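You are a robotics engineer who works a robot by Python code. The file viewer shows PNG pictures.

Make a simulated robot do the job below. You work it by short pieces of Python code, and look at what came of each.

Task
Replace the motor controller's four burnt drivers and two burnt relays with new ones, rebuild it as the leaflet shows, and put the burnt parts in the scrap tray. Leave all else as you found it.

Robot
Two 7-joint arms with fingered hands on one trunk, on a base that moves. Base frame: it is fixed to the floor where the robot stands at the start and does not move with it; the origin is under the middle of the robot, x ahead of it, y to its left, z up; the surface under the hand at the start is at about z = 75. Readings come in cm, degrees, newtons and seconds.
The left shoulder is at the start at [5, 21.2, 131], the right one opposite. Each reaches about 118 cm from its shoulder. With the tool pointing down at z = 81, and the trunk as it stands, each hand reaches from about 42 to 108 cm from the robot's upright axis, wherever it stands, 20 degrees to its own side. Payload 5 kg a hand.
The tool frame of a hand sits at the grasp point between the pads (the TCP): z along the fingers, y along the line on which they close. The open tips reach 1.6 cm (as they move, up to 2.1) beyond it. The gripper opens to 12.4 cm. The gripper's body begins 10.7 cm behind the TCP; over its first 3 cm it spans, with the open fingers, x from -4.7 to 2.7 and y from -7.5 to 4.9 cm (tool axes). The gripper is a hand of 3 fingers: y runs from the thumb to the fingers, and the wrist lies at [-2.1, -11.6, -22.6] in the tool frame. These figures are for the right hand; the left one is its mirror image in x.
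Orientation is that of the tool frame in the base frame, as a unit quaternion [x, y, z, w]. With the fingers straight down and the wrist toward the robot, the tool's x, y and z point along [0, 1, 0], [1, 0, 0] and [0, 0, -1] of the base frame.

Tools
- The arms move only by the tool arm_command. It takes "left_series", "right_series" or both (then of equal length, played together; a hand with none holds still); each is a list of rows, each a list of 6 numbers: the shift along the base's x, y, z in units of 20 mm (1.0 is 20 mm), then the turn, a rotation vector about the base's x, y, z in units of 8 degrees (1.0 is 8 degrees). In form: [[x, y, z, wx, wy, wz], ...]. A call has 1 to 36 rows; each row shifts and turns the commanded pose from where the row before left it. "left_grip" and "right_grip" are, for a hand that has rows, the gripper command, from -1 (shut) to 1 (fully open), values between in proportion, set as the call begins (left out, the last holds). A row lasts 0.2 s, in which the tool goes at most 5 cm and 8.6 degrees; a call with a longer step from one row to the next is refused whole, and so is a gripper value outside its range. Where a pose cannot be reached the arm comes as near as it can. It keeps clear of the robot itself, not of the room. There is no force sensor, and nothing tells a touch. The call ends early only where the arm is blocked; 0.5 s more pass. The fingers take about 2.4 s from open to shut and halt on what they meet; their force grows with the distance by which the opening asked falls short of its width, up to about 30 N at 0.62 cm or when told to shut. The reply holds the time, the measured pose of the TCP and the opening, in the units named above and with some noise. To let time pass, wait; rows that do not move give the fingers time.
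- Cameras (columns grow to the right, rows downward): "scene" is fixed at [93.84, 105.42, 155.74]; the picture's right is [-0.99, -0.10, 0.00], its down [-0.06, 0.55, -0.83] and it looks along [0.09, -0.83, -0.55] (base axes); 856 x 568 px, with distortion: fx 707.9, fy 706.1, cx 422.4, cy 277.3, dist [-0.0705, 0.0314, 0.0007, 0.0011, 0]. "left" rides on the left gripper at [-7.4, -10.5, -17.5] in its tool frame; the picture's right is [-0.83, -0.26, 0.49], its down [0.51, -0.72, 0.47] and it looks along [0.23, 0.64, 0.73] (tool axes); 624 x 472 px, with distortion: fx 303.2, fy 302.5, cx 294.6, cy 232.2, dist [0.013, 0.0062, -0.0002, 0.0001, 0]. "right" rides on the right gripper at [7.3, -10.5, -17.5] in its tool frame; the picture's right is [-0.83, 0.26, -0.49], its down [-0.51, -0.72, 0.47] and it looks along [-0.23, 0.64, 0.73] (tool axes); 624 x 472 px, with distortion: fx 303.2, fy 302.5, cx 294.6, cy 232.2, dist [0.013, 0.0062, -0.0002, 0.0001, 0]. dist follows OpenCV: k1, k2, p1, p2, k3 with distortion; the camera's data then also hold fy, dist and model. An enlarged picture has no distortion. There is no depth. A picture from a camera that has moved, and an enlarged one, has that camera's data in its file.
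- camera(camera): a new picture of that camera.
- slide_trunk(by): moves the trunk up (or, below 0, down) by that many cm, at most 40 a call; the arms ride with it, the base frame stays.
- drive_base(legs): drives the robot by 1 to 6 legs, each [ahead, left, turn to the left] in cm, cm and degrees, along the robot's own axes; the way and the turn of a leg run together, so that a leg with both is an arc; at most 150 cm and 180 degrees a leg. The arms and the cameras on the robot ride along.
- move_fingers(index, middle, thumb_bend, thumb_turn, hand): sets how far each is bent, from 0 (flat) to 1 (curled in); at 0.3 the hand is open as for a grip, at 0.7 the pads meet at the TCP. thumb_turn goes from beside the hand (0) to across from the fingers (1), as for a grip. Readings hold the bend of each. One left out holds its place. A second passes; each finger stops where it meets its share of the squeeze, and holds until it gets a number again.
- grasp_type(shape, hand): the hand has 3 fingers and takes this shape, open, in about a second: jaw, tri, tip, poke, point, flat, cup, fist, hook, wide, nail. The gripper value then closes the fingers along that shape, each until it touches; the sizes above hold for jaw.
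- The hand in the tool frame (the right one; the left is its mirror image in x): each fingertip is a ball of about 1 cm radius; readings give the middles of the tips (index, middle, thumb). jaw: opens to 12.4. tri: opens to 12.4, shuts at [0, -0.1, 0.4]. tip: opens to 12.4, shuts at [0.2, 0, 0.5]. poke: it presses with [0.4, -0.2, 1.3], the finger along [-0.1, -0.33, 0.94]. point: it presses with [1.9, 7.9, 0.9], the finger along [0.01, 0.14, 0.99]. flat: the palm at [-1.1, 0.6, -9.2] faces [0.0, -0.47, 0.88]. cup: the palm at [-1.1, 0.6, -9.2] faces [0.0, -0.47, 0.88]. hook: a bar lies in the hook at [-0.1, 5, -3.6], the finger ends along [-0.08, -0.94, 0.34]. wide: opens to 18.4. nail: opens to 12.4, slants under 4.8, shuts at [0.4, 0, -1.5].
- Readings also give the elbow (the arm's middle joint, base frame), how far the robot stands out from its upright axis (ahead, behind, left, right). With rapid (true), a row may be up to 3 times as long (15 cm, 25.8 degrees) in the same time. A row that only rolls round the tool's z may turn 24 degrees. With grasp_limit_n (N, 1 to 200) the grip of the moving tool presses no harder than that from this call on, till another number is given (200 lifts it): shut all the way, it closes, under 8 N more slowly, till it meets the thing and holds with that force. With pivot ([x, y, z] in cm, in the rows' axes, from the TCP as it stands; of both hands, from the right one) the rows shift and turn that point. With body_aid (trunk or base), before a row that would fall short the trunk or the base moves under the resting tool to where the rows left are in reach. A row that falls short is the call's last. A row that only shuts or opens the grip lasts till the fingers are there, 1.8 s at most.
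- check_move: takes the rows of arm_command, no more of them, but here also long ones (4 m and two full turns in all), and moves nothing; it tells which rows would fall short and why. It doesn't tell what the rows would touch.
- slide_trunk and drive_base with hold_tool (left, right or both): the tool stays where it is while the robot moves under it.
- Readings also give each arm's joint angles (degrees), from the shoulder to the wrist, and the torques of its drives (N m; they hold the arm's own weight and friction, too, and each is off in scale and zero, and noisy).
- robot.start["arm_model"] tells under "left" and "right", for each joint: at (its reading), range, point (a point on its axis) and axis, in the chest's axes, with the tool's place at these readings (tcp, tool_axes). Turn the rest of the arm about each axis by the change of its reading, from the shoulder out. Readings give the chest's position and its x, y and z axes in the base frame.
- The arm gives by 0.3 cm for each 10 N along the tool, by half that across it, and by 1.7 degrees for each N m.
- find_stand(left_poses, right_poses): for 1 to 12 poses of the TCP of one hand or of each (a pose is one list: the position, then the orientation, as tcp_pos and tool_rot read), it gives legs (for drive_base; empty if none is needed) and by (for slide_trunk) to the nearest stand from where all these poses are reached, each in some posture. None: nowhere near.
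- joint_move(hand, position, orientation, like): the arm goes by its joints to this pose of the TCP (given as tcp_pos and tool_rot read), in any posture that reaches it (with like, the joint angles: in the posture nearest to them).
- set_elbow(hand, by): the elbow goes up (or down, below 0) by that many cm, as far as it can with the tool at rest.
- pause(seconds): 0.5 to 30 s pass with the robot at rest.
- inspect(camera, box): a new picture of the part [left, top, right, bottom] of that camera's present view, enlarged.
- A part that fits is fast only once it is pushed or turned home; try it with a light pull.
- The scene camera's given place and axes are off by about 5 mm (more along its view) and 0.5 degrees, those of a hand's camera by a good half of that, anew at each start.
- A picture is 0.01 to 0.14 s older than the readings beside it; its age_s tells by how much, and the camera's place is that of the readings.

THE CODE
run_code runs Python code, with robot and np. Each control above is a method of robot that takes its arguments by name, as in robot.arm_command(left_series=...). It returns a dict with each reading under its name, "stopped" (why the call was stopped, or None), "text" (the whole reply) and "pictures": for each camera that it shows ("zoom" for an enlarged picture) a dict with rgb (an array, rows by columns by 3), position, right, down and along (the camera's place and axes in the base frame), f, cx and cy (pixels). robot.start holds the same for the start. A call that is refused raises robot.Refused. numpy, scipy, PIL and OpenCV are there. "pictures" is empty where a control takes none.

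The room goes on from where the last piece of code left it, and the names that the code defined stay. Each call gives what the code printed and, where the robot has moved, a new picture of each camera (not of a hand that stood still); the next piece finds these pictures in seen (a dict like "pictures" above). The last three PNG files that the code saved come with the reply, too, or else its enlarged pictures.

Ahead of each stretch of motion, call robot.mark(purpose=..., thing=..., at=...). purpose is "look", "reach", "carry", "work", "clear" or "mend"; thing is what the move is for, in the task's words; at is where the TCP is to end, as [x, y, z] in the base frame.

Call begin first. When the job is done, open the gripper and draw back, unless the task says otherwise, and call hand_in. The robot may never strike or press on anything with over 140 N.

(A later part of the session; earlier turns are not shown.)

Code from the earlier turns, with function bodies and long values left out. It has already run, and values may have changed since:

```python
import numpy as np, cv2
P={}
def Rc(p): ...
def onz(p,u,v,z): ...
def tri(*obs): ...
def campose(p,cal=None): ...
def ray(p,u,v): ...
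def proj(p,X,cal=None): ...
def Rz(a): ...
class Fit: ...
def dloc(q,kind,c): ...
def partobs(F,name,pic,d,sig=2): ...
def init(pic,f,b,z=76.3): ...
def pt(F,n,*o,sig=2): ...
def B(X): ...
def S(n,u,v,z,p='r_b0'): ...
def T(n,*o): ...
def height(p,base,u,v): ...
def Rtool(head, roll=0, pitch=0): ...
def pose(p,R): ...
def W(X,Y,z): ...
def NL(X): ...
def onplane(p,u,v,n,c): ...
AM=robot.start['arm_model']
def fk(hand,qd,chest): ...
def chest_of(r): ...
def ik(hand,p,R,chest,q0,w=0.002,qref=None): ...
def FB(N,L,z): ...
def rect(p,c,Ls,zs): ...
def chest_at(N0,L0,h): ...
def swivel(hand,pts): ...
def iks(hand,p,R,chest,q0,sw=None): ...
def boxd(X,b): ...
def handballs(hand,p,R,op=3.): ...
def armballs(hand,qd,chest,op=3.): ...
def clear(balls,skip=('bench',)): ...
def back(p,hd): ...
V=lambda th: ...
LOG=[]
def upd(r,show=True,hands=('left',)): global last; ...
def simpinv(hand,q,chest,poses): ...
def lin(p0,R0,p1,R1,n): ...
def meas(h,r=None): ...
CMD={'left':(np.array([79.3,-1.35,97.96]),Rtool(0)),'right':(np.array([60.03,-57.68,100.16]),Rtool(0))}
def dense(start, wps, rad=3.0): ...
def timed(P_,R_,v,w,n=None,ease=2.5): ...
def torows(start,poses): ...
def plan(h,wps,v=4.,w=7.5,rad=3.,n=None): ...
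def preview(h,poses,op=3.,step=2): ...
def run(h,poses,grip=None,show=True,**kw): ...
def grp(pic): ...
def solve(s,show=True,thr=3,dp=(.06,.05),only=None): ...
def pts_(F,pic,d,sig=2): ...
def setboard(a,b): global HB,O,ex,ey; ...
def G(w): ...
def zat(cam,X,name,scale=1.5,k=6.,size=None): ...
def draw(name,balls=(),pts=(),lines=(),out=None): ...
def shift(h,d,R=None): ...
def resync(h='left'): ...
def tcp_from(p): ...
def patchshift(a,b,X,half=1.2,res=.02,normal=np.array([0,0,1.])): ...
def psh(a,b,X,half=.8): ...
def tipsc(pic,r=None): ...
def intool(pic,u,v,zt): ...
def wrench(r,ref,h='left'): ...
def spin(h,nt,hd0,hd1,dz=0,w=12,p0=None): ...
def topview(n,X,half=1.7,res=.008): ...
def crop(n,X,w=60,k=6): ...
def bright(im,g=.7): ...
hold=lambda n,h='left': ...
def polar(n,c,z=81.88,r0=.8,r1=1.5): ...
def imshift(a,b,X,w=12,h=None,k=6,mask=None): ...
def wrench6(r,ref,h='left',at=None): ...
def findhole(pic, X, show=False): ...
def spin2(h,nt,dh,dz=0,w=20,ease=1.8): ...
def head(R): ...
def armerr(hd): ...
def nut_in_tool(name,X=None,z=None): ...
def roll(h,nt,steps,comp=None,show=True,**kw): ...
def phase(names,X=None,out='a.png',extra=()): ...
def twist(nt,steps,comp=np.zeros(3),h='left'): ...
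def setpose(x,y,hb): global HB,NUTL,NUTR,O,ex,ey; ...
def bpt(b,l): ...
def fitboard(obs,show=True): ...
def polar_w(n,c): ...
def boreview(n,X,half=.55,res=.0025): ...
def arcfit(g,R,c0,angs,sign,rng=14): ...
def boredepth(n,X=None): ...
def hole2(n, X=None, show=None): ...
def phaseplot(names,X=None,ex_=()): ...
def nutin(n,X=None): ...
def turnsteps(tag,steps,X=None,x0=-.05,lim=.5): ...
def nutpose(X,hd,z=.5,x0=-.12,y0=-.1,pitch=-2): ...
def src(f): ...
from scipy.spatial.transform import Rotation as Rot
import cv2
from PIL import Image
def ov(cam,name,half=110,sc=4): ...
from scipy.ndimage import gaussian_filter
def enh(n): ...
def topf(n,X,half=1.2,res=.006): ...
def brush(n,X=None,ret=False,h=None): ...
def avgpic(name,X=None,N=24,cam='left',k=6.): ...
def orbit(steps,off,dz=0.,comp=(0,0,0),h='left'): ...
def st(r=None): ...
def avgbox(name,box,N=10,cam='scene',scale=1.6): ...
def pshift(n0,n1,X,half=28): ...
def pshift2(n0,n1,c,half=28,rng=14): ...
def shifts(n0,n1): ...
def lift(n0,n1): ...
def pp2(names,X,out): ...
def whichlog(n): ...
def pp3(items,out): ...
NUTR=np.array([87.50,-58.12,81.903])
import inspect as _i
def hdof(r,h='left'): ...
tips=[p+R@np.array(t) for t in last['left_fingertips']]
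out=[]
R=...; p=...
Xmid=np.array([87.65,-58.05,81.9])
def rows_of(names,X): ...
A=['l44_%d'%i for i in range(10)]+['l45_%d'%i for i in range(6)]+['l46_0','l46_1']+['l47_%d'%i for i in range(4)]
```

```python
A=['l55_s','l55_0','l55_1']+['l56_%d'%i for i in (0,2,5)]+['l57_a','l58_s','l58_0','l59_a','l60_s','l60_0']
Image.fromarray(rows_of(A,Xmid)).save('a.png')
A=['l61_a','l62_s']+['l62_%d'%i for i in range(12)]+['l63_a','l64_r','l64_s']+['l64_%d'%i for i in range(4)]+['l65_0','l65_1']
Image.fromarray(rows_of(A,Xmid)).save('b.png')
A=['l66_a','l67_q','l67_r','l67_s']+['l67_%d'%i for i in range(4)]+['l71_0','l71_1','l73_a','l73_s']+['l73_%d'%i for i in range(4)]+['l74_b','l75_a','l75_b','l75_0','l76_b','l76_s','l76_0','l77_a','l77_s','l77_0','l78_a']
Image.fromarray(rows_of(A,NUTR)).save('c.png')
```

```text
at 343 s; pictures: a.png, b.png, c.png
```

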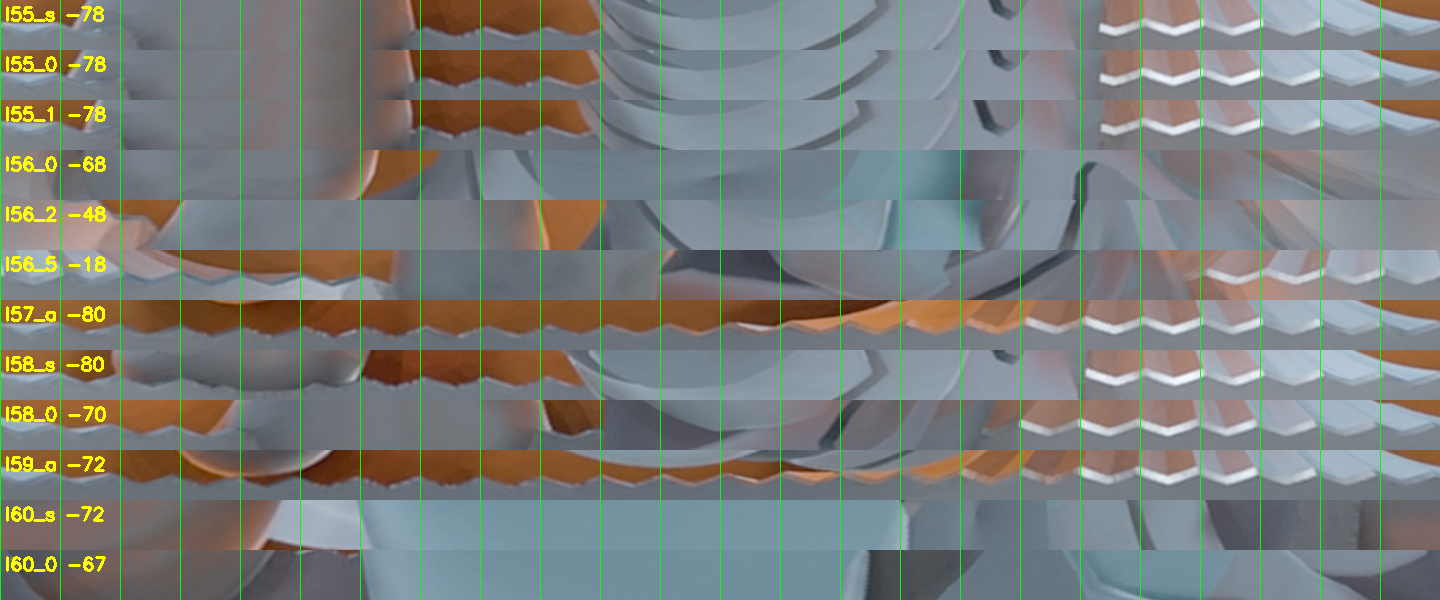

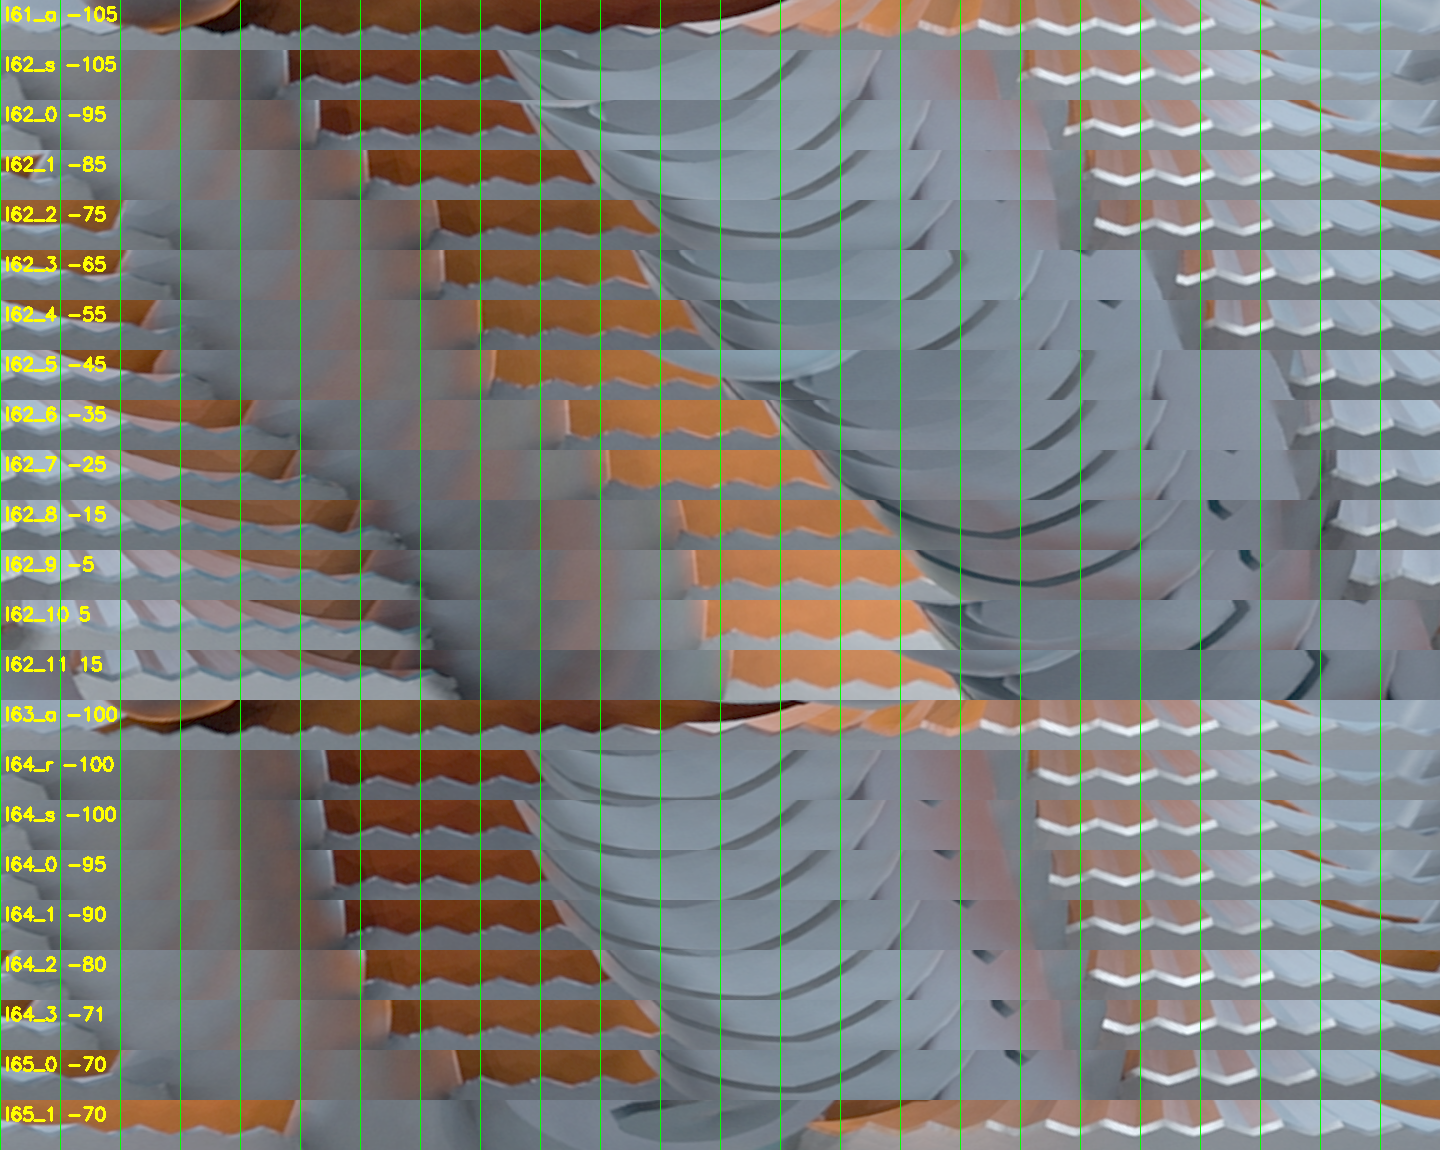

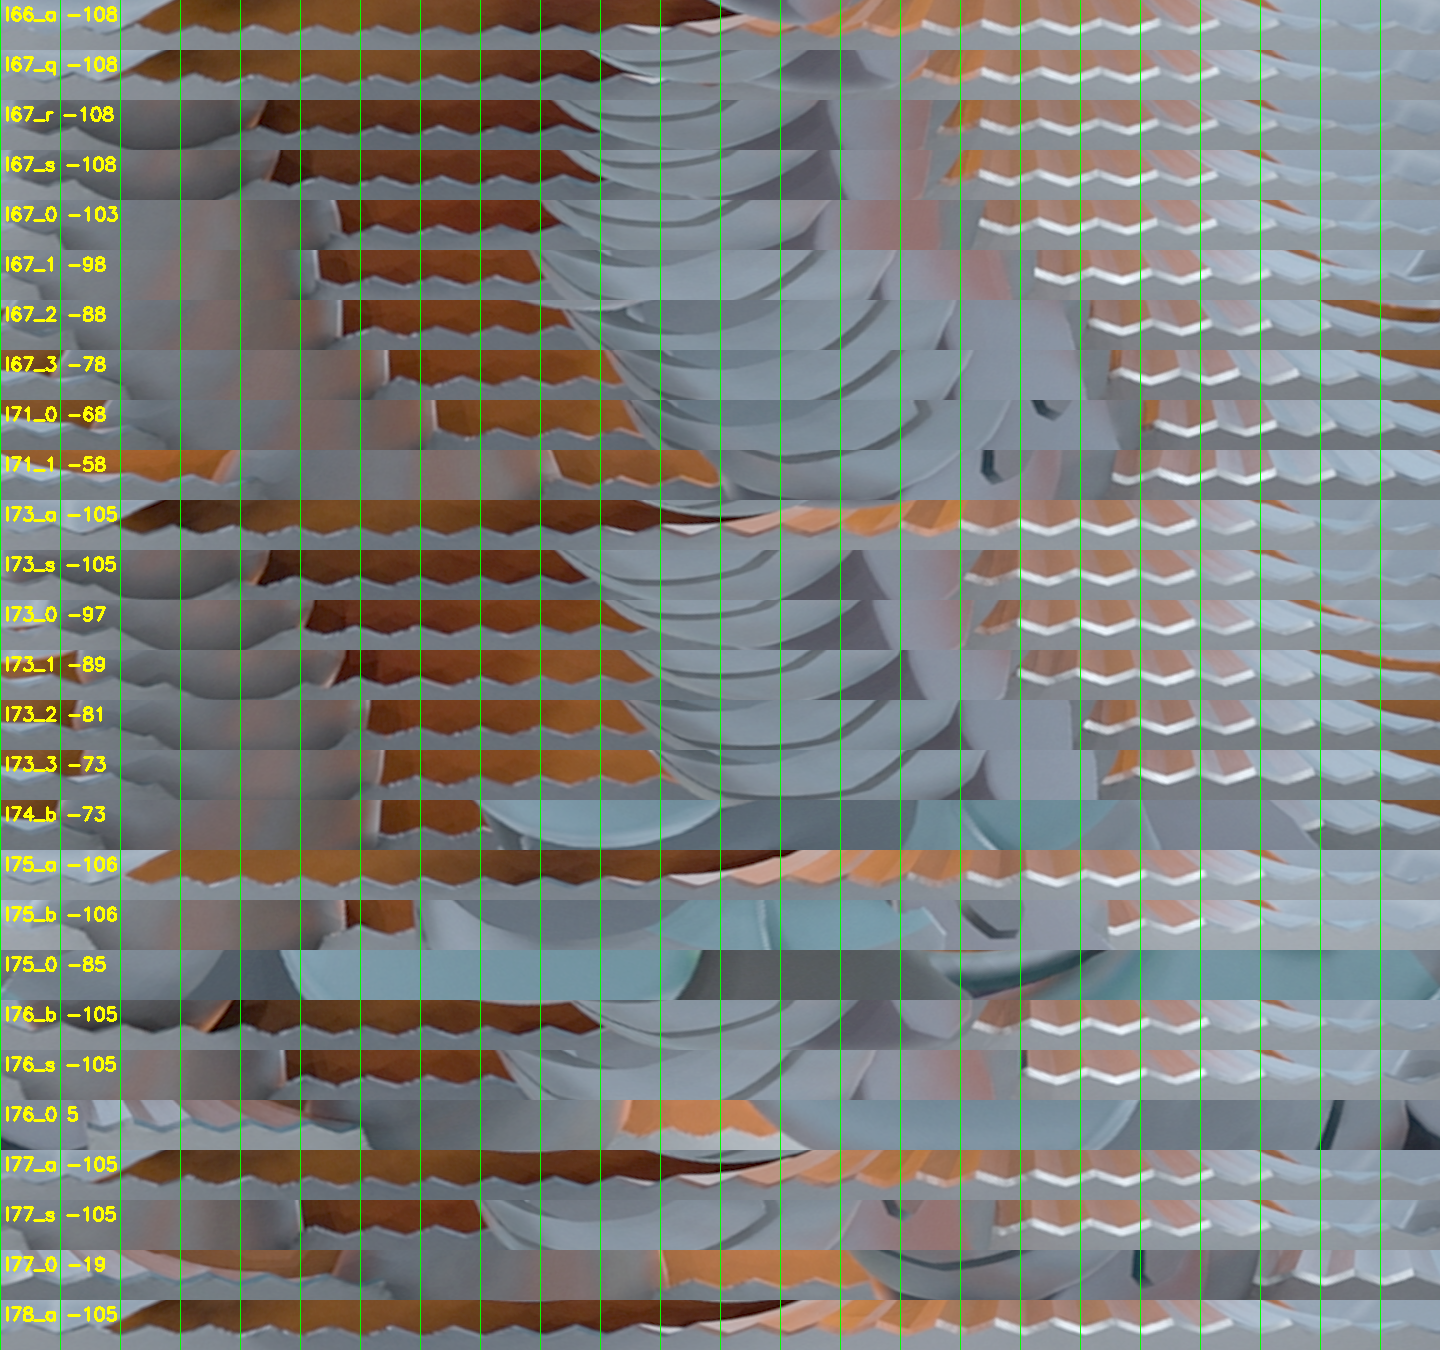

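```python
def links(hand,qd,chest):
    m=AM[hand]; cp,cR=chest; R=np.eye(3); t=np.zeros(3); pts=[]; axs=[]; Rs=[]
    for i in range(7):
        p=np.array(m['point'][i]); a=np.array(m['axis'][i]); a=a/np.linalg.norm(a)
        pts.append(cR@(R@p+t)+cp); axs.append(cR@R@a)
        Ri=Rot.from_rotvec(a*np.radians(qd[i]-m['at'][i])).as_matrix(); t=R@(p-Ri@p)+t; R=R@Ri; Rs.append(cR@R)
    return np.array(pts)/100,np.array(axs),Rs
def greg(r,h='left'):
    pts,axs,Rs=links(h,np.array(r[h+'_joint angles']),chest_of(r)); g=np.array([0,0,9.81]); Y=np.zeros((7,35))
    for i in range(7):
        for j in range(i,7):
            Y[i,4*j]=axs[i]@np.cross(pts[j]-pts[i],g)
            for k in range(3): Y[i,4*j+1+k]=axs[i]@np.cross(Rs[j][:,k],g)
        Y[i,28+i]=1
    return Y
free=[i for i,r in enumerate(LOG) if 'left_joint torques' in r and i>=26 and (r['left_tcp_pos'][2]>84.5 or i in (29,35,41,49,110,127,137,143,157,166,167,176,187,188,191,192,195,198,203,219,230,232,247))]
sig=np.array([.4,.4,.25,.25,.08,.08,.03])
Ys=np.vstack([greg(LOG[i])/sig[:,None] for i in free]); ts=np.concatenate([np.array(LOG[i]['left_joint torques'])/sig for i in free]); w=np.ones(len(ts))
for it in range(10):
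    A=np.vstack([Ys*w[:,None],np.diag([.05,.3,.3,.3]*7+[1,1,1,1,3,3,10])]); GP=np.linalg.lstsq(A,np.concatenate([ts*w,np.zeros(35)]),rcond=None)[0]
    res=ts-Ys@GP; w=1/np.sqrt(1+(res/1.5)**2)
print(len(free),np.round((res.reshape(-1,7)*sig).std(0),3))
def load(r,h='left',at=(0,0,.6)):
    pp,RR,pts,axs=fk(h,np.array(r[h+'_joint angles']),chest_of(r)); pp=pp+RR@np.array(at)
    J=np.hstack([np.cross(axs,(pp-pts)/100),axs]); dt=np.array(r[h+'_joint torques'])-greg(r,h)@GP; wgt=1/np.array([.5,.5,.3,.3,.08,.08,.03])
    A=np.vstack([J*wgt[:,None],np.diag([0,0,0,1/.08,1/.08,1/.5])]); f=np.linalg.lstsq(A,np.concatenate([dt*wgt,np.zeros(6)]),rcond=None)[0]
    return RR.T@f[:3],f[5]
tag={112:'F',113:'F',114:'F',115:'F',116:'F',117:'f',118:'?',119:'?',122:'F',123:'F',124:'F',125:'?',126:'?',173:'f',174:'F',84:'f',85:'f',86:'f',87:'f'}
for i in list(range(62,108))+list(range(110,127))+list(range(143,176))+[193,194,196,197]:
    f,tz=load(LOG[i]); print(i,LOG[i]['left_shape'],'%.0f'%hdof(LOG[i]),LOG[i]['left_tcp_pos'][2],np.round(f,1),'%.2f'%tz,tag.get(i,''))
```

```text
40 [0.375 0.368 0.239 0.225 0.063 0.063 0.032]
62 tri -18 82.41 [0.2 7.1 4.4] -0.04 
63 tri -22 82.48 [-1.6  5.5  7.6] -0.05 
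64 tri -26 82.44 [-0.7  2.7  8.2] -0.03 
65 tri -30 82.48 [0.1 2.7 5.6] -0.02 
66 tri -34 82.38 [-0.8  3.8  8.8] 0.04 
67 tri -38 82.42 [-2.2  2.1  9.5] -0.08 
68 tri -33 82.44 [-1.1  4.   9.3] -0.07 
69 tri -28 82.51 [-1.6  2.1  7.1] -0.10 
70 tri -23 82.5 [0.4 2.1 5. ] 0.04 
71 tri -18 82.52 [-0.5  1.5  6.7] -0.06 
72 tri -13 82.36 [-2.9  2.7  7.3] -0.03 
73 tri -8 82.35 [-1.1  1.1  6.3] -0.05 
74 tri -3 82.55 [-3.2  1.8  5.4] -0.03 
75 tri -8 82.5 [0.1 1.7 2.4] 0.03 
76 tri -13 82.53 [-1.5  1.9  7.2] 0.12 
77 tri -18 82.54 [-0.6  1.9  6.1] -0.05 
78 tri -23 82.46 [0.6 1.7 6.9] -0.05 
79 tri -28 82.46 [0.8 0.4 5.6] -0.06 
80 tri -33 82.48 [-0.3  3.1  7.6] -0.10 
81 tri -38 82.45 [1.  1.2 6.2] -0.01 
82 tri -43 82.45 [0.4 2.3 6.7] 0.03 
83 tri -48 82.43 [-0.4  3.2  4.7] -0.04 
84 tri -54 82.45 [1.2 4.4 4.5] -0.01 f
85 tri -60 82.4 [-0.1  2.8  5.2] -0.09 f
86 tri -66 82.44 [-0.6  2.2  6.1] -0.08 f
87 tri -72 82.59 [-1.8  0.4  7.3] 0.16 f
88 tri -78 82.44 [-1.7  1.6  7.4] -0.02 
89 tri -84 82.44 [-2.7  0.   6.6] 0.06 
90 tri -90 82.45 [-3.5  1.   6.8] 0.11 
91 tri -96 82.49 [-1.3  0.3  6. ] 0.04 
92 tri -102 82.36 [-0.1  1.1  5.1] 0.09 
93 tri -108 82.42 [1.1 1.4 5.6] 0.01 
94 tri -98 82.41 [-0.   1.   5.7] -0.07 
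95 tri -85 82.62 [-2.9 -0.5  7.2] -0.04 
96 tri -69 82.48 [-1.7  0.3  4.9] -0.01 
97 tri -50 82.49 [-1.   1.3  6.1] -0.09 
98 tri -28 82.51 [-1.2  0.7  6.5] -0.10 
99 tri -3 82.53 [-0.2  0.8  5.8] -0.02 
100 tri -3 82.5 [-0.5  1.7  8.2] -0.09 
101 tri -3 82.47 [-0.4  2.5  1.8] -0.07 
102 tri -3 82.64 [ 0.9  1.4 -4.4] -0.05 
103 tri -3 82.72 [ 0.   3.1 -4.4] -0.02 
104 tri 2 82.81 [-1.2  2.4 -2. ] 0.01 
105 tri 7 82.9 [ 0.4 -0.6  1.9] -0.04 
106 tri 14 82.89 [-0.6  0.6  3. ] -0.11 
107 tri 21 82.93 [-0.7  0.2  1.5] 0.02 
110 tip -105 82.27 [-0.1 -0.1  1. ] 0.05 
111 tip -105 82.46 [-0.   4.1  6.9] -0.05 
112 tip -100 82.48 [0.4 4.7 7.2] -0.14 F
113 tip -95 82.47 [0.8 5.2 7.4] 0.05 F
114 tip -90 82.49 [0.3 4.9 6.5] -0.14 F
115 tip -85 82.36 [1.4 5.3 7.6] -0.04 F
116 tip -80 82.39 [0.4 5.7 6.4] -0.02 F
117 tip -75 82.3 [-2.8  4.8  7.1] -0.10 f
118 tip -55 82.38 [-5.5  2.8  2.8] -0.01 ?
119 tip -35 82.29 [-7.5  1.6  2.1] 0.01 ?
120 tip 22 82.44 [-2.9  0.2  4.4] -0.08 
121 tip 22 82.53 [0.9 1.3 0.8] -0.00 
122 tip 2 82.54 [-0.6  2.2  2.9] 0.01 F
123 tip -18 82.45 [-1.4  1.5  7.2] -0.10 F
124 tip -38 82.37 [-0.2  1.   2.4] -0.12 F
125 tip -58 82.46 [-5.2  0.2  4.4] 0.19 ?
126 tip -78 82.5 [-9.9 -1.   2.7] 0.06 ?
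143 tip -105 82.56 [-0.3  0.3 -0.2] -0.06 
144 tip -105 82.58 [-0.  -1.1 -0.1] -0.09 
145 tip -95 82.58 [ 0.1 -1.   0.1] -0.06 
146 tip -85 82.54 [ 2.4 -0.7 -1.7] -0.19 
147 tip -75 82.57 [-1.9 -0.6 -0.6] -0.00 
148 tip -65 82.49 [-0.7  0.9  0.4] 0.02 
149 tip -55 82.47 [ 0.8  0.6 -0.7] 0.06 
150 tip -45 82.5 [2.8 0.2 0.8] 0.13 
151 tip -35 82.54 [2.6 0.3 0.7] -0.01 
152 tip -25 82.56 [ 2.6 -0.4  0.3] 0.05 
153 tip -15 82.5 [-2.7  1.6  0.3] 0.00 
154 tip -5 82.51 [-4.8  1.1  0.6] 0.08 
155 tip 5 82.49 [-1.5  0.7 -0.5] 0.01 
156 tip 15 82.52 [ 4.7  0.4 -0.8] 0.03 
157 tip -100 82.41 [-0.   0.4  0.3] 0.04 
158 tip -100 82.45 [ 0.8 -2.8  0.6] -0.09 
159 tip -100 82.43 [-1.  -3.3  0.6] -0.03 
160 tip -95 82.42 [-0.1 -3.  -0.2] -0.11 
161 tip -90 82.4 [ 0.8 -2.5  0.9] -0.14 
162 tip -80 82.42 [ 2.  -3.2 -1. ] -0.15 
163 tip -71 82.39 [ 4.8 -2.5  1. ] 0.13 
164 tip -70 82.48 [-1.  -4.9  3.9] -0.13 
165 tip -70 82.5 [-14.4  -6.3   9.1] -0.21 
166 tip -108 82.64 [-0.2  0.   0.2] -0.01 
167 tip -108 82.61 [0.2 0.1 0.6] 0.04 
168 tip -108 82.54 [-0.3 -0.2  0.2] -0.01 
169 tip -108 82.4 [-0.6  0.3  4.2] -0.06 
170 tip -103 82.42 [-3.2 -1.   3.1] 0.10 
171 tip -98 82.38 [-1.8 -1.6  1.6] -0.16 
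172 tip -88 82.42 [ 0.8 -0.9  5.6] 0.08 
173 tip -78 82.45 [ 0.5 -1.   4.3] -0.00 f
174 tip -68 82.44 [ 1.5 -2.5  5.1] 0.00 F
175 tip -58 82.44 [-6.6 -1.4  7.2] -0.08 
193 tip -105 82.42 [-0.2  2.1 -0.1] -0.07 
194 tip 5 82.51 [7.1 2.1 0.2] 0.03 
196 tip -105 82.52 [-0.1  0.9 -0.2] -0.04 
197 tip -19 82.38 [-7.5  2.4  0.1] -0.06
at 343 s; pictures: none, as the robot has not moved
```

```python
def sheet(names,out,w=700,g=.6,cols=2):
    ims=[]
    for n in names:
        im=bright(np.clip(P[n]['rgb'],0,255).astype(np.uint8),g); im=cv2.resize(im,(w,int(w*.72)),interpolation=cv2.INTER_AREA).copy(); cv2.putText(im,n,(5,20),0,.7,(255,255,0),2); ims.append(im)
    while len(ims)%cols: ims.append(np.zeros_like(ims[0]))
    Image.fromarray(np.vstack([np.hstack(ims[i:i+cols]) for i in range(0,len(ims),cols)])).save(out)
sheet(['s70_a','r70_a','s72','r72'],'a.png')
sheet(['s7_a','s8_a','s9_a','s10_a'],'b.png')
sheet(['s17_a','s18_a','s20_a','s25_a'],'c.png')
```

```text
at 343 s; pictures: a.png, b.png, c.png
```

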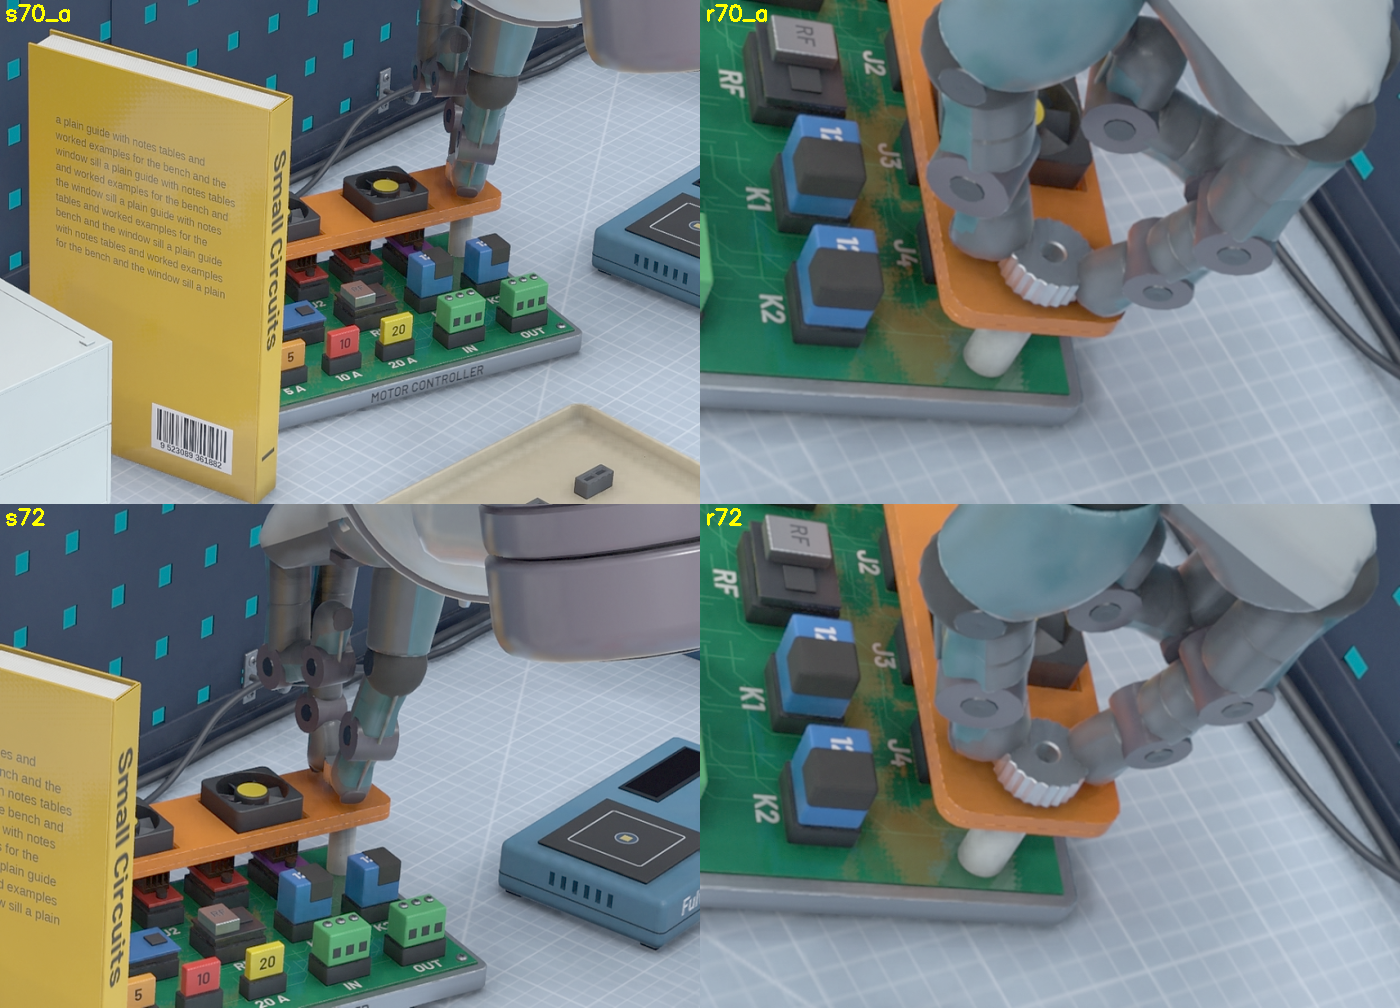

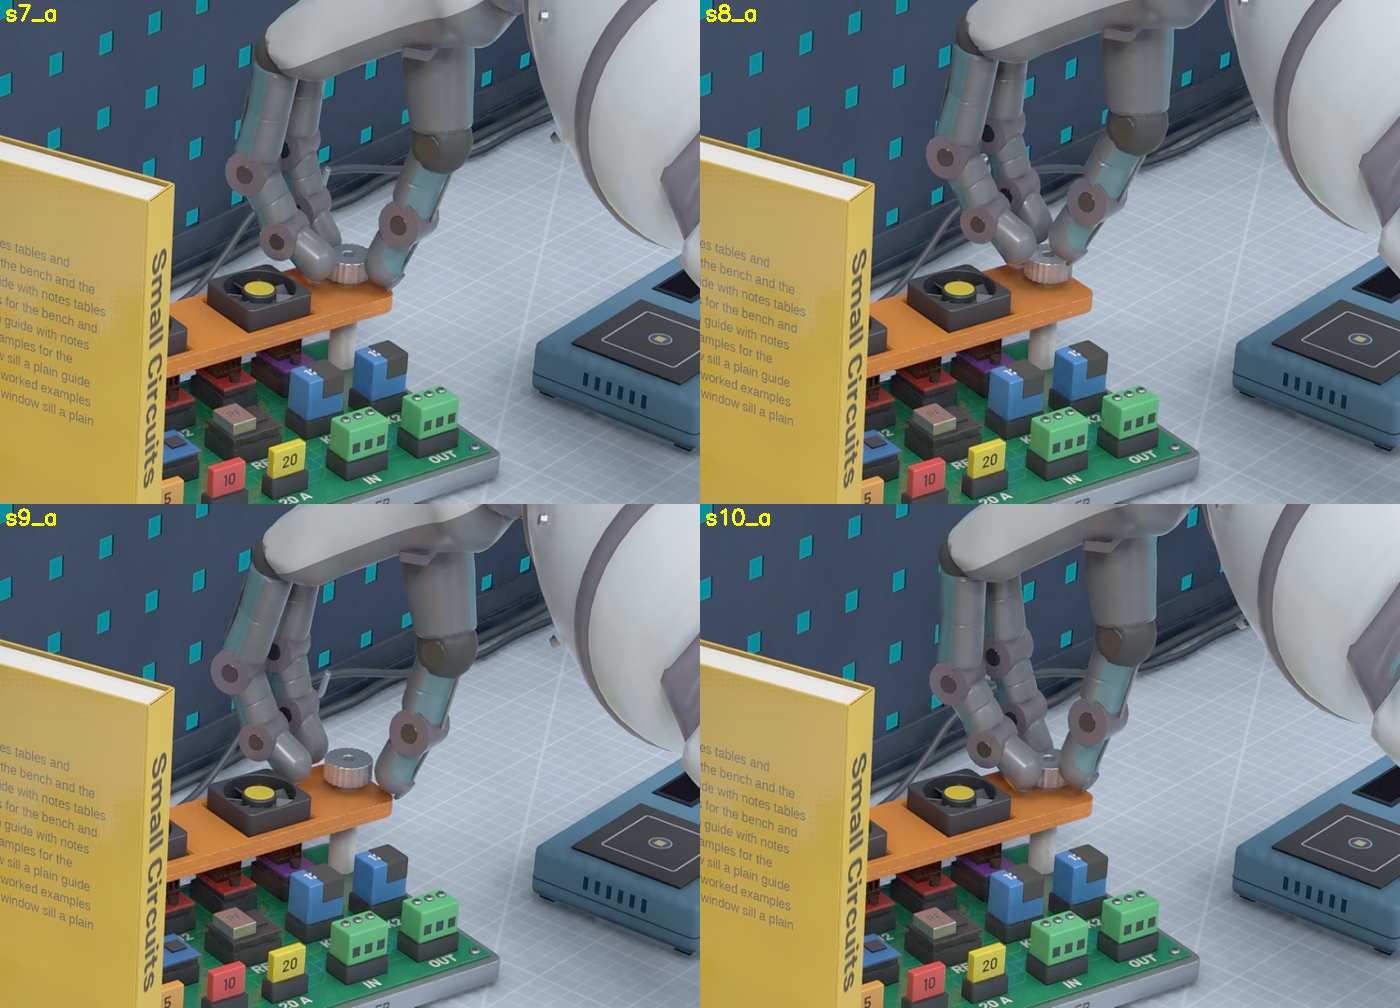

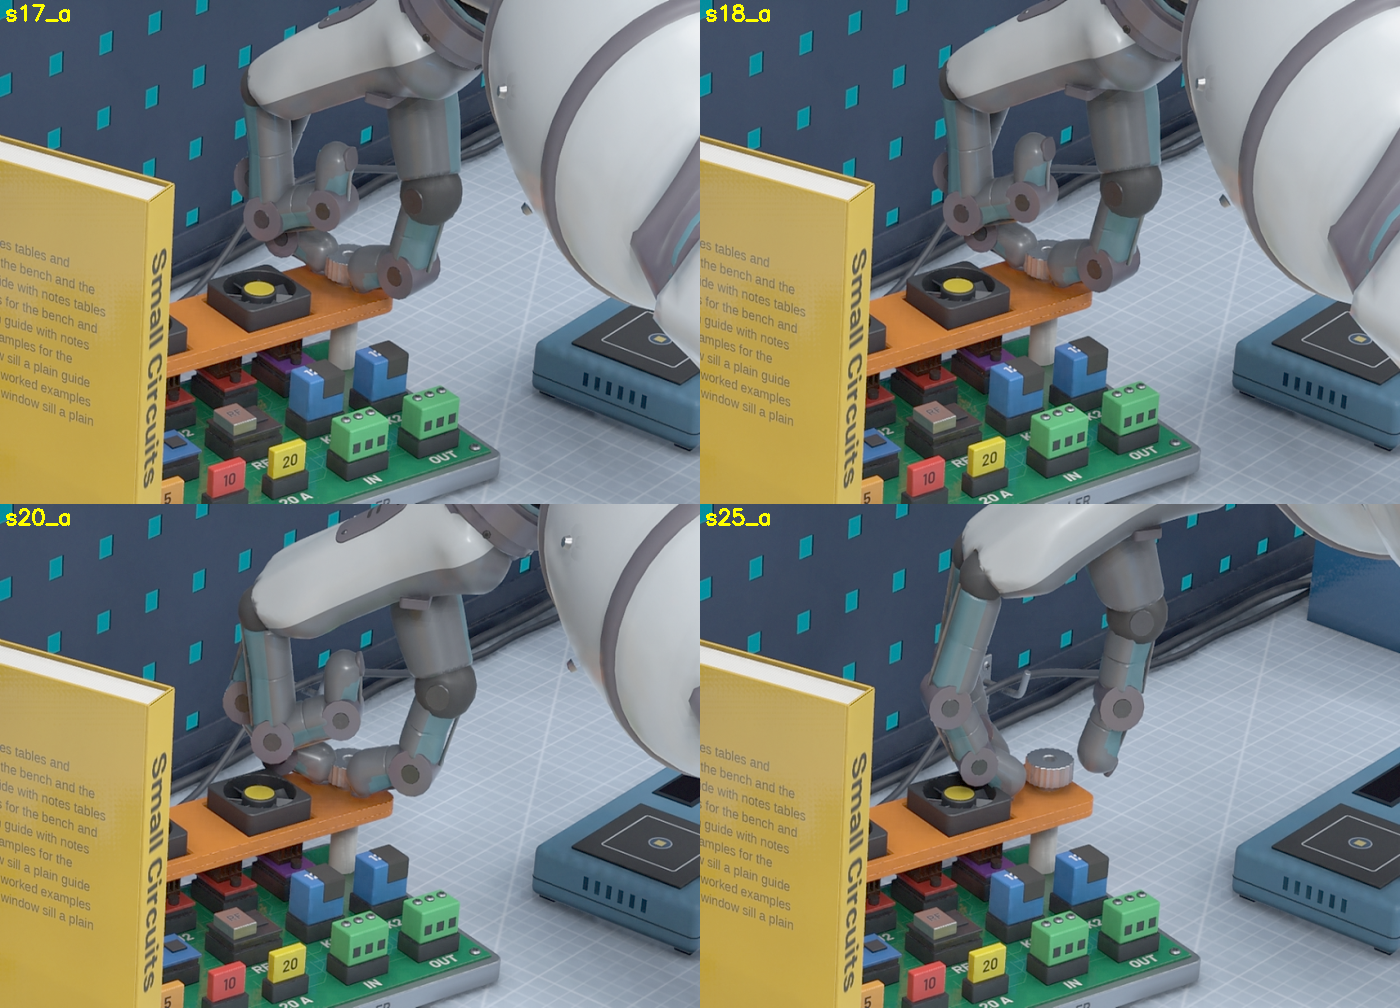

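```python
def stl(r=None):
    r=r or last; f,tz=load(r); ft=r['left_fingertips']
    print(r['t'],r['left_tcp_pos'],'hd %.0f'%hdof(r),'w',r['left_grip_width'],'I',ft[0],'T',ft[2],'F',np.round(f,1),'tz %.2f'%tz,'el',r['left_elbow'][2])
p,R=CMD['left']
tgt=p+R@np.array([.15,.05,0]); tgt[2]=82.25
robot.mark(purpose='reach',thing='right thumb nut',at=list(map(float,tgt)))
r=run('left',plan('left',[(tgt,R)],v=1.0),show=False); stl()
nutin('l97_a'); zat('scene',NUTR,'s97_a',1.3,10)
sheet(['l97_a','s97_a'],'a.png')
```

```text
err [-0.09  0.14  0.03] [-0.18  0.18  0.17] 
344.9 [87.87, -58.14, 82.28] hd -52 w 3.22 I [-0.15, 2.52, 0.46] T [0.04, -2.73, 0.39] F [ 0.1 -0.5 -0.5] tz 0.05 el 124.1
   nut in tool: cam [-0.26 -0.17  0.3 ] readings [-0.28 -0.24  0.38]
at 345 s; pictures: scene, left, l97_a.png, s97_a.png, a.png
```

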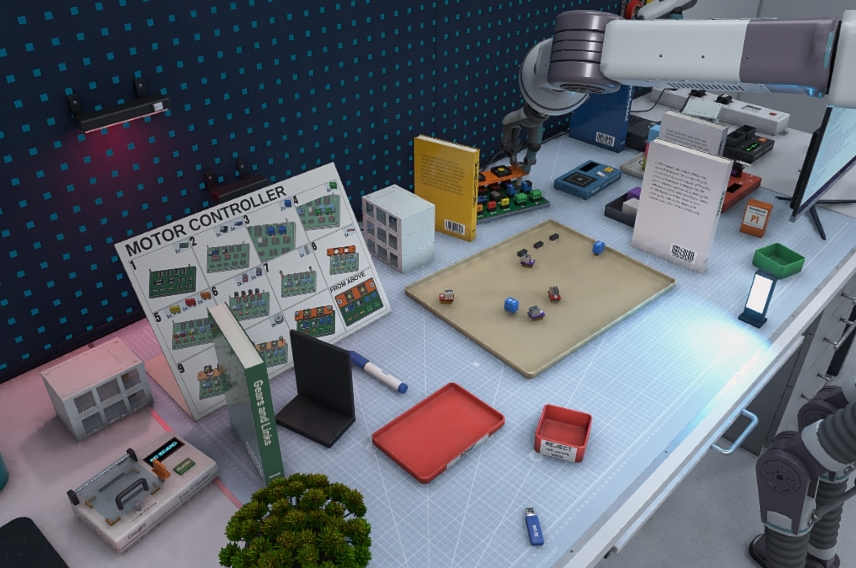

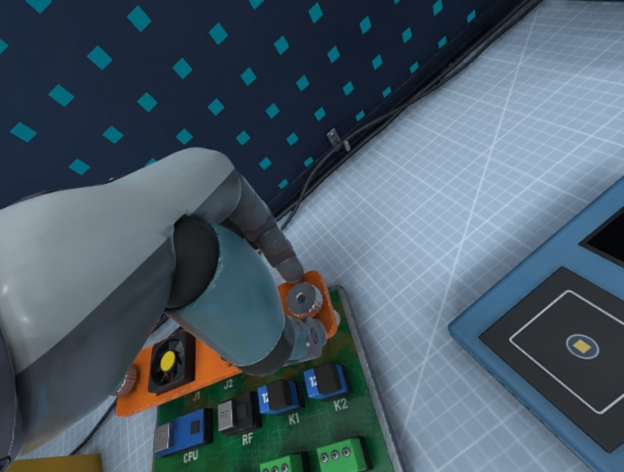

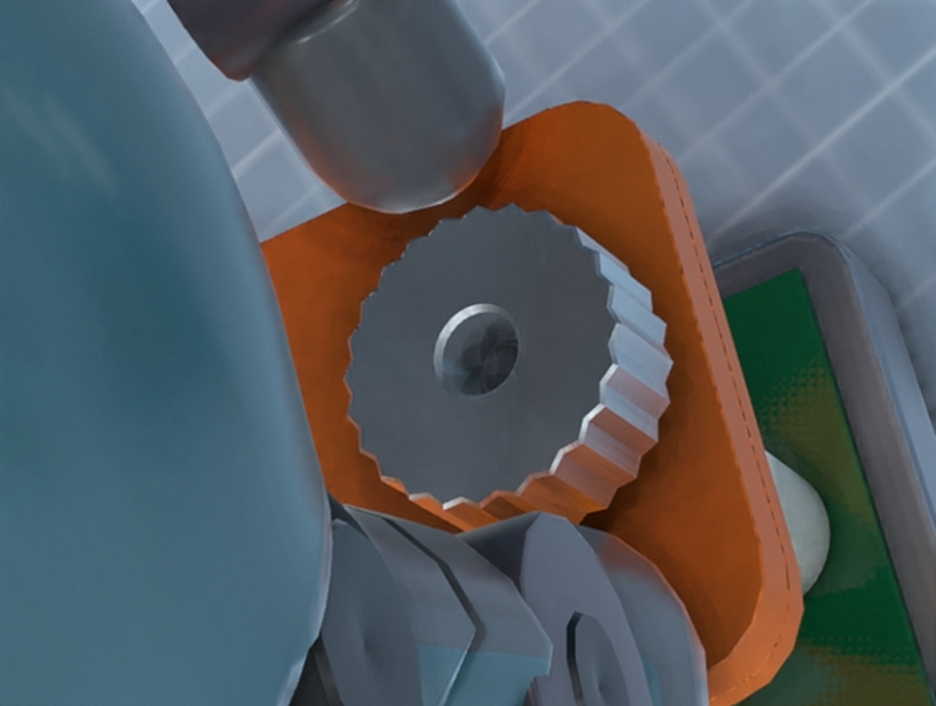

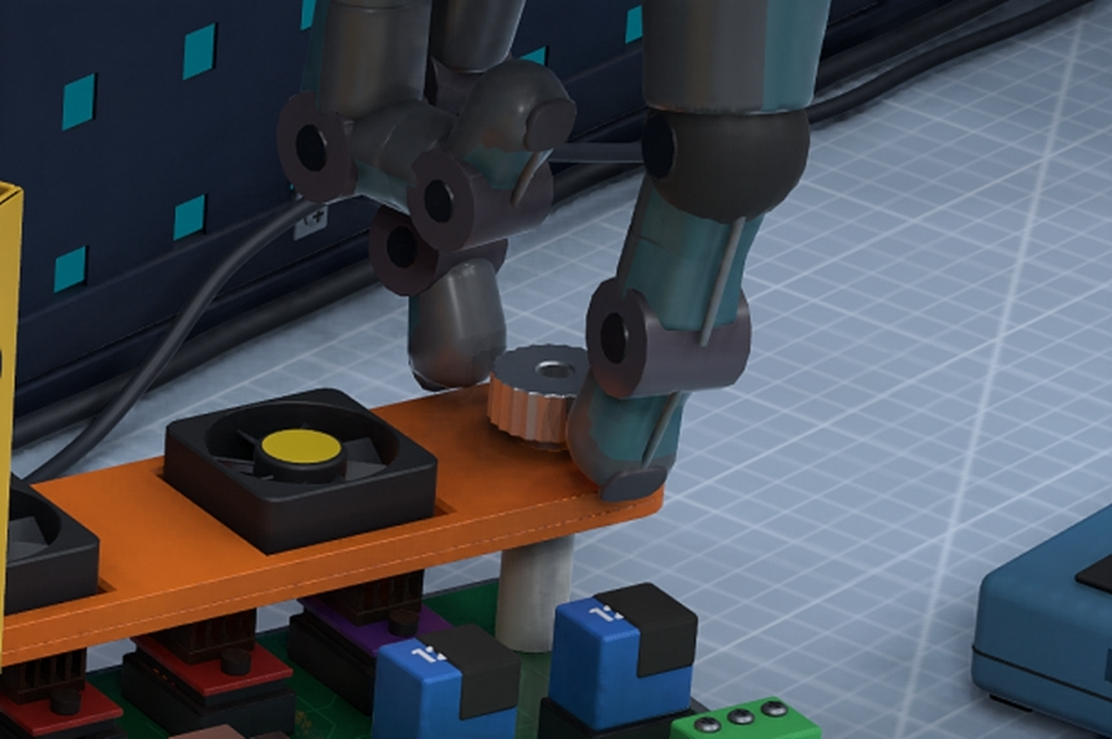

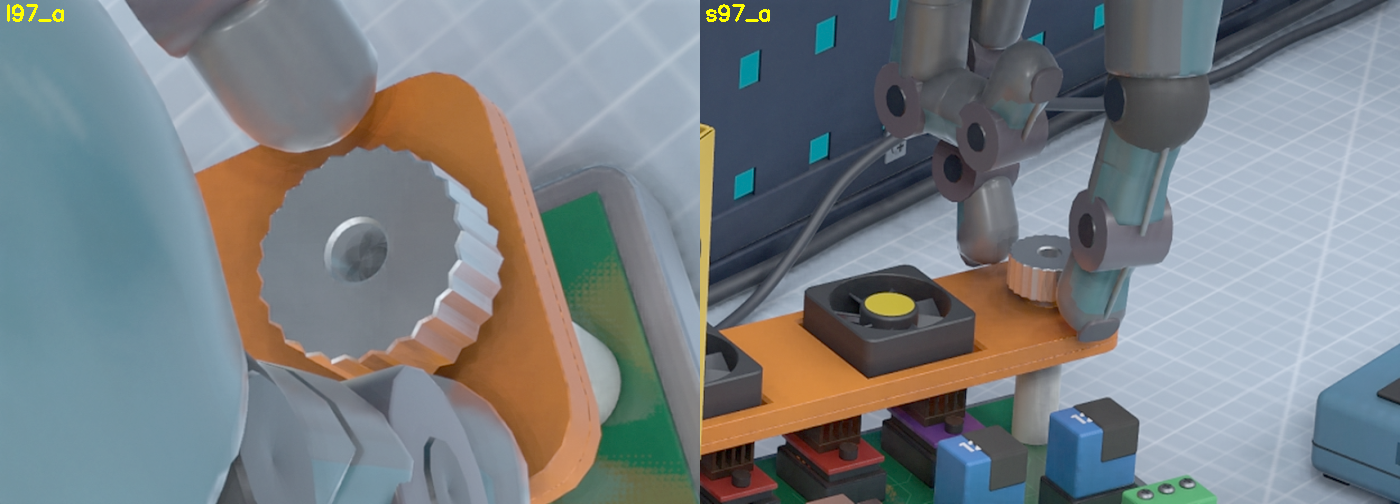

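```python
avgpic('tex0',NUTR,40,'left',10.)
g=P['tex0']['rgb'].astype(np.float32).mean(2); lg=np.log(g+3)
d=gaussian_filter(lg,1.2)-gaussian_filter(lg,25)
im=np.clip(128+d*2500,0,255).astype(np.uint8)
Image.fromarray(cv2.resize(im,None,fx=2,fy=2,interpolation=cv2.INTER_CUBIC)).save('a.png')
Image.fromarray(cv2.resize(bright(np.clip(P['tex0']['rgb'],0,255).astype(np.uint8),.6),None,fx=2,fy=2,interpolation=cv2.INTER_CUBIC)).save('b.png')
```

```text
at 345 s; pictures: a.png, b.png
```

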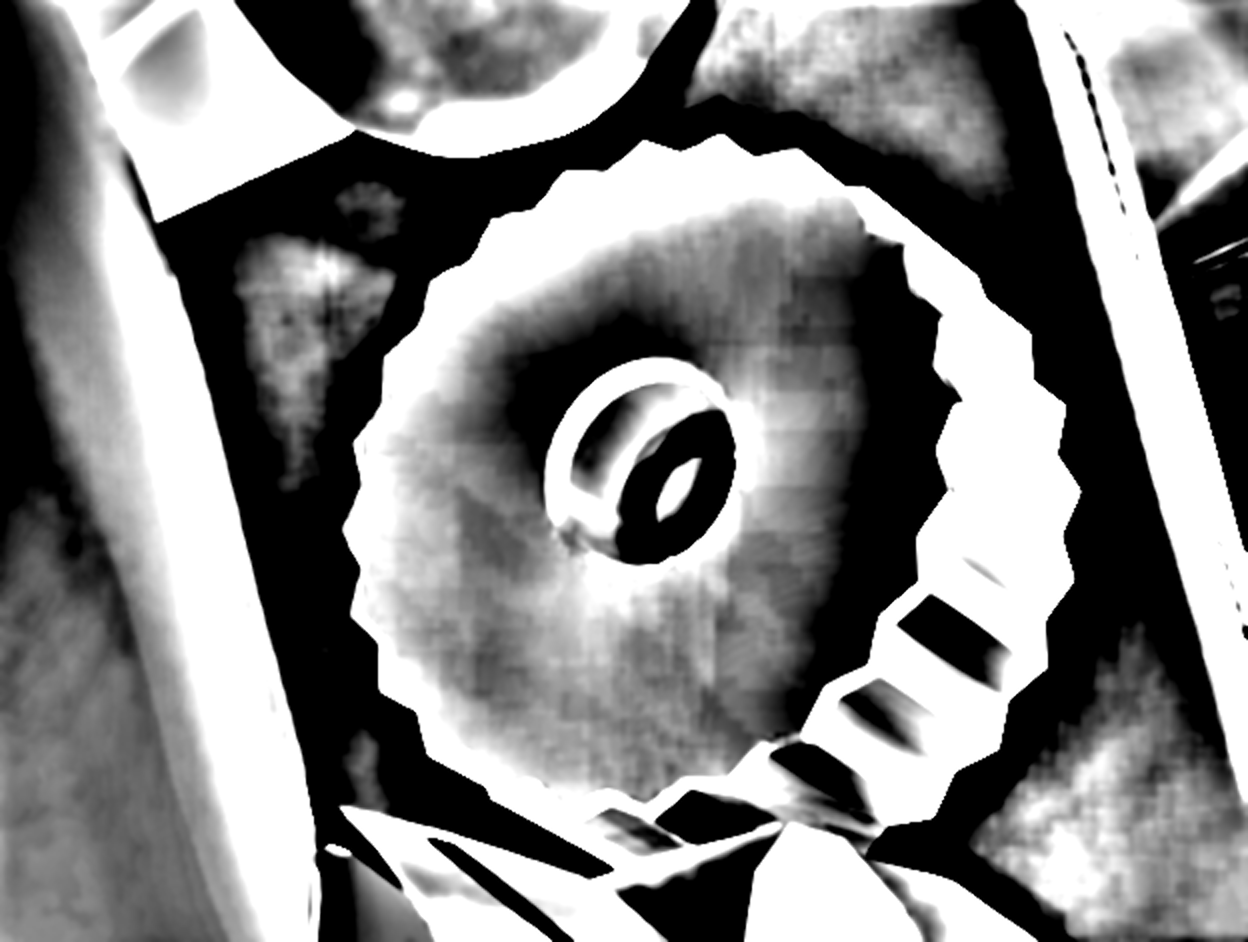

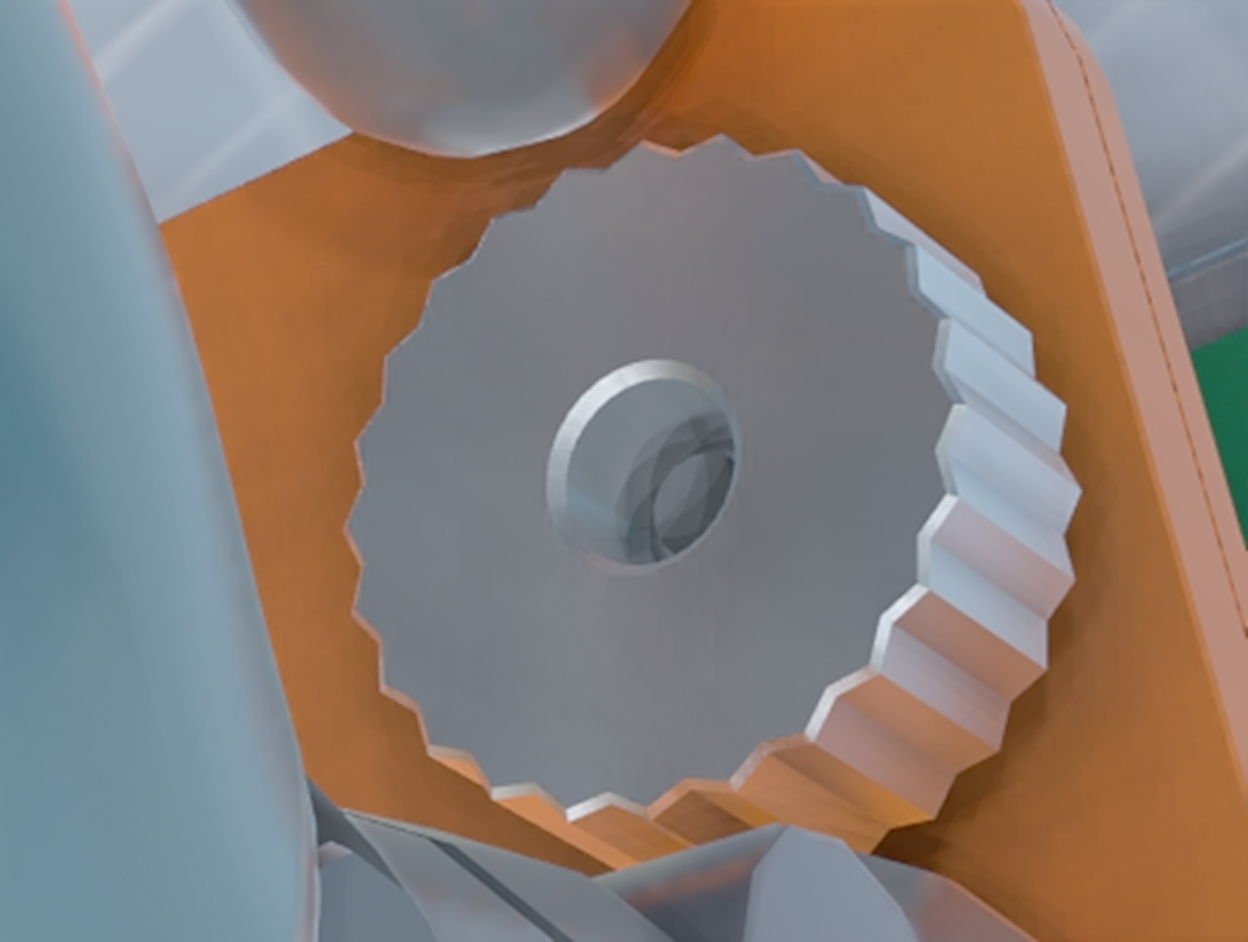

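```python
p,R=CMD['left']
a=p+R@np.array([-.15,-.05,0]); a[2]=82.40; b=a.copy(); b[2]=82.15
robot.mark(purpose='reach',thing='right thumb nut',at=list(map(float,b)))
r=run('left',[(a,R),(a,R),(a,R),(b,R)],grip=G(2.55),show=False); stl()
r=run('left',hold(10),grip=-1,grasp_limit_n=10,show=False); stl()
nutin('l97_s'); zat('scene',NUTR,'s97_s',1.3,10); zat('right',NUTR,'r97_s',1.3,8)
```

```text
err [-0.31  0.08  0.16] [-0.18  0.18  0.07] 
346.1 [87.5, -58.25, 82.31] hd -52 w 2.74 I [-0.34, 1.72, 0.21] T [0.07, -1.94, 0.11] F [0.4 2.8 4.1] tz -0.00 el 123.93
  err [-0.28  0.14  0.18] [-0.18  0.18  0.07] 
348.3 [87.53, -58.19, 82.33] hd -52 w 1.82 I [-0.27, 1.46, 0.33] T [-0.16, -1.75, 0.34] F [3.3 2.6 4. ] tz -0.03 el 124.22
   nut in tool: cam [ 0.19 -0.01  0.45] readings [ 0.02 -0.07  0.43]
at 348 s; pictures: scene, left, l97_s.png, s97_s.png, r97_s.png
```

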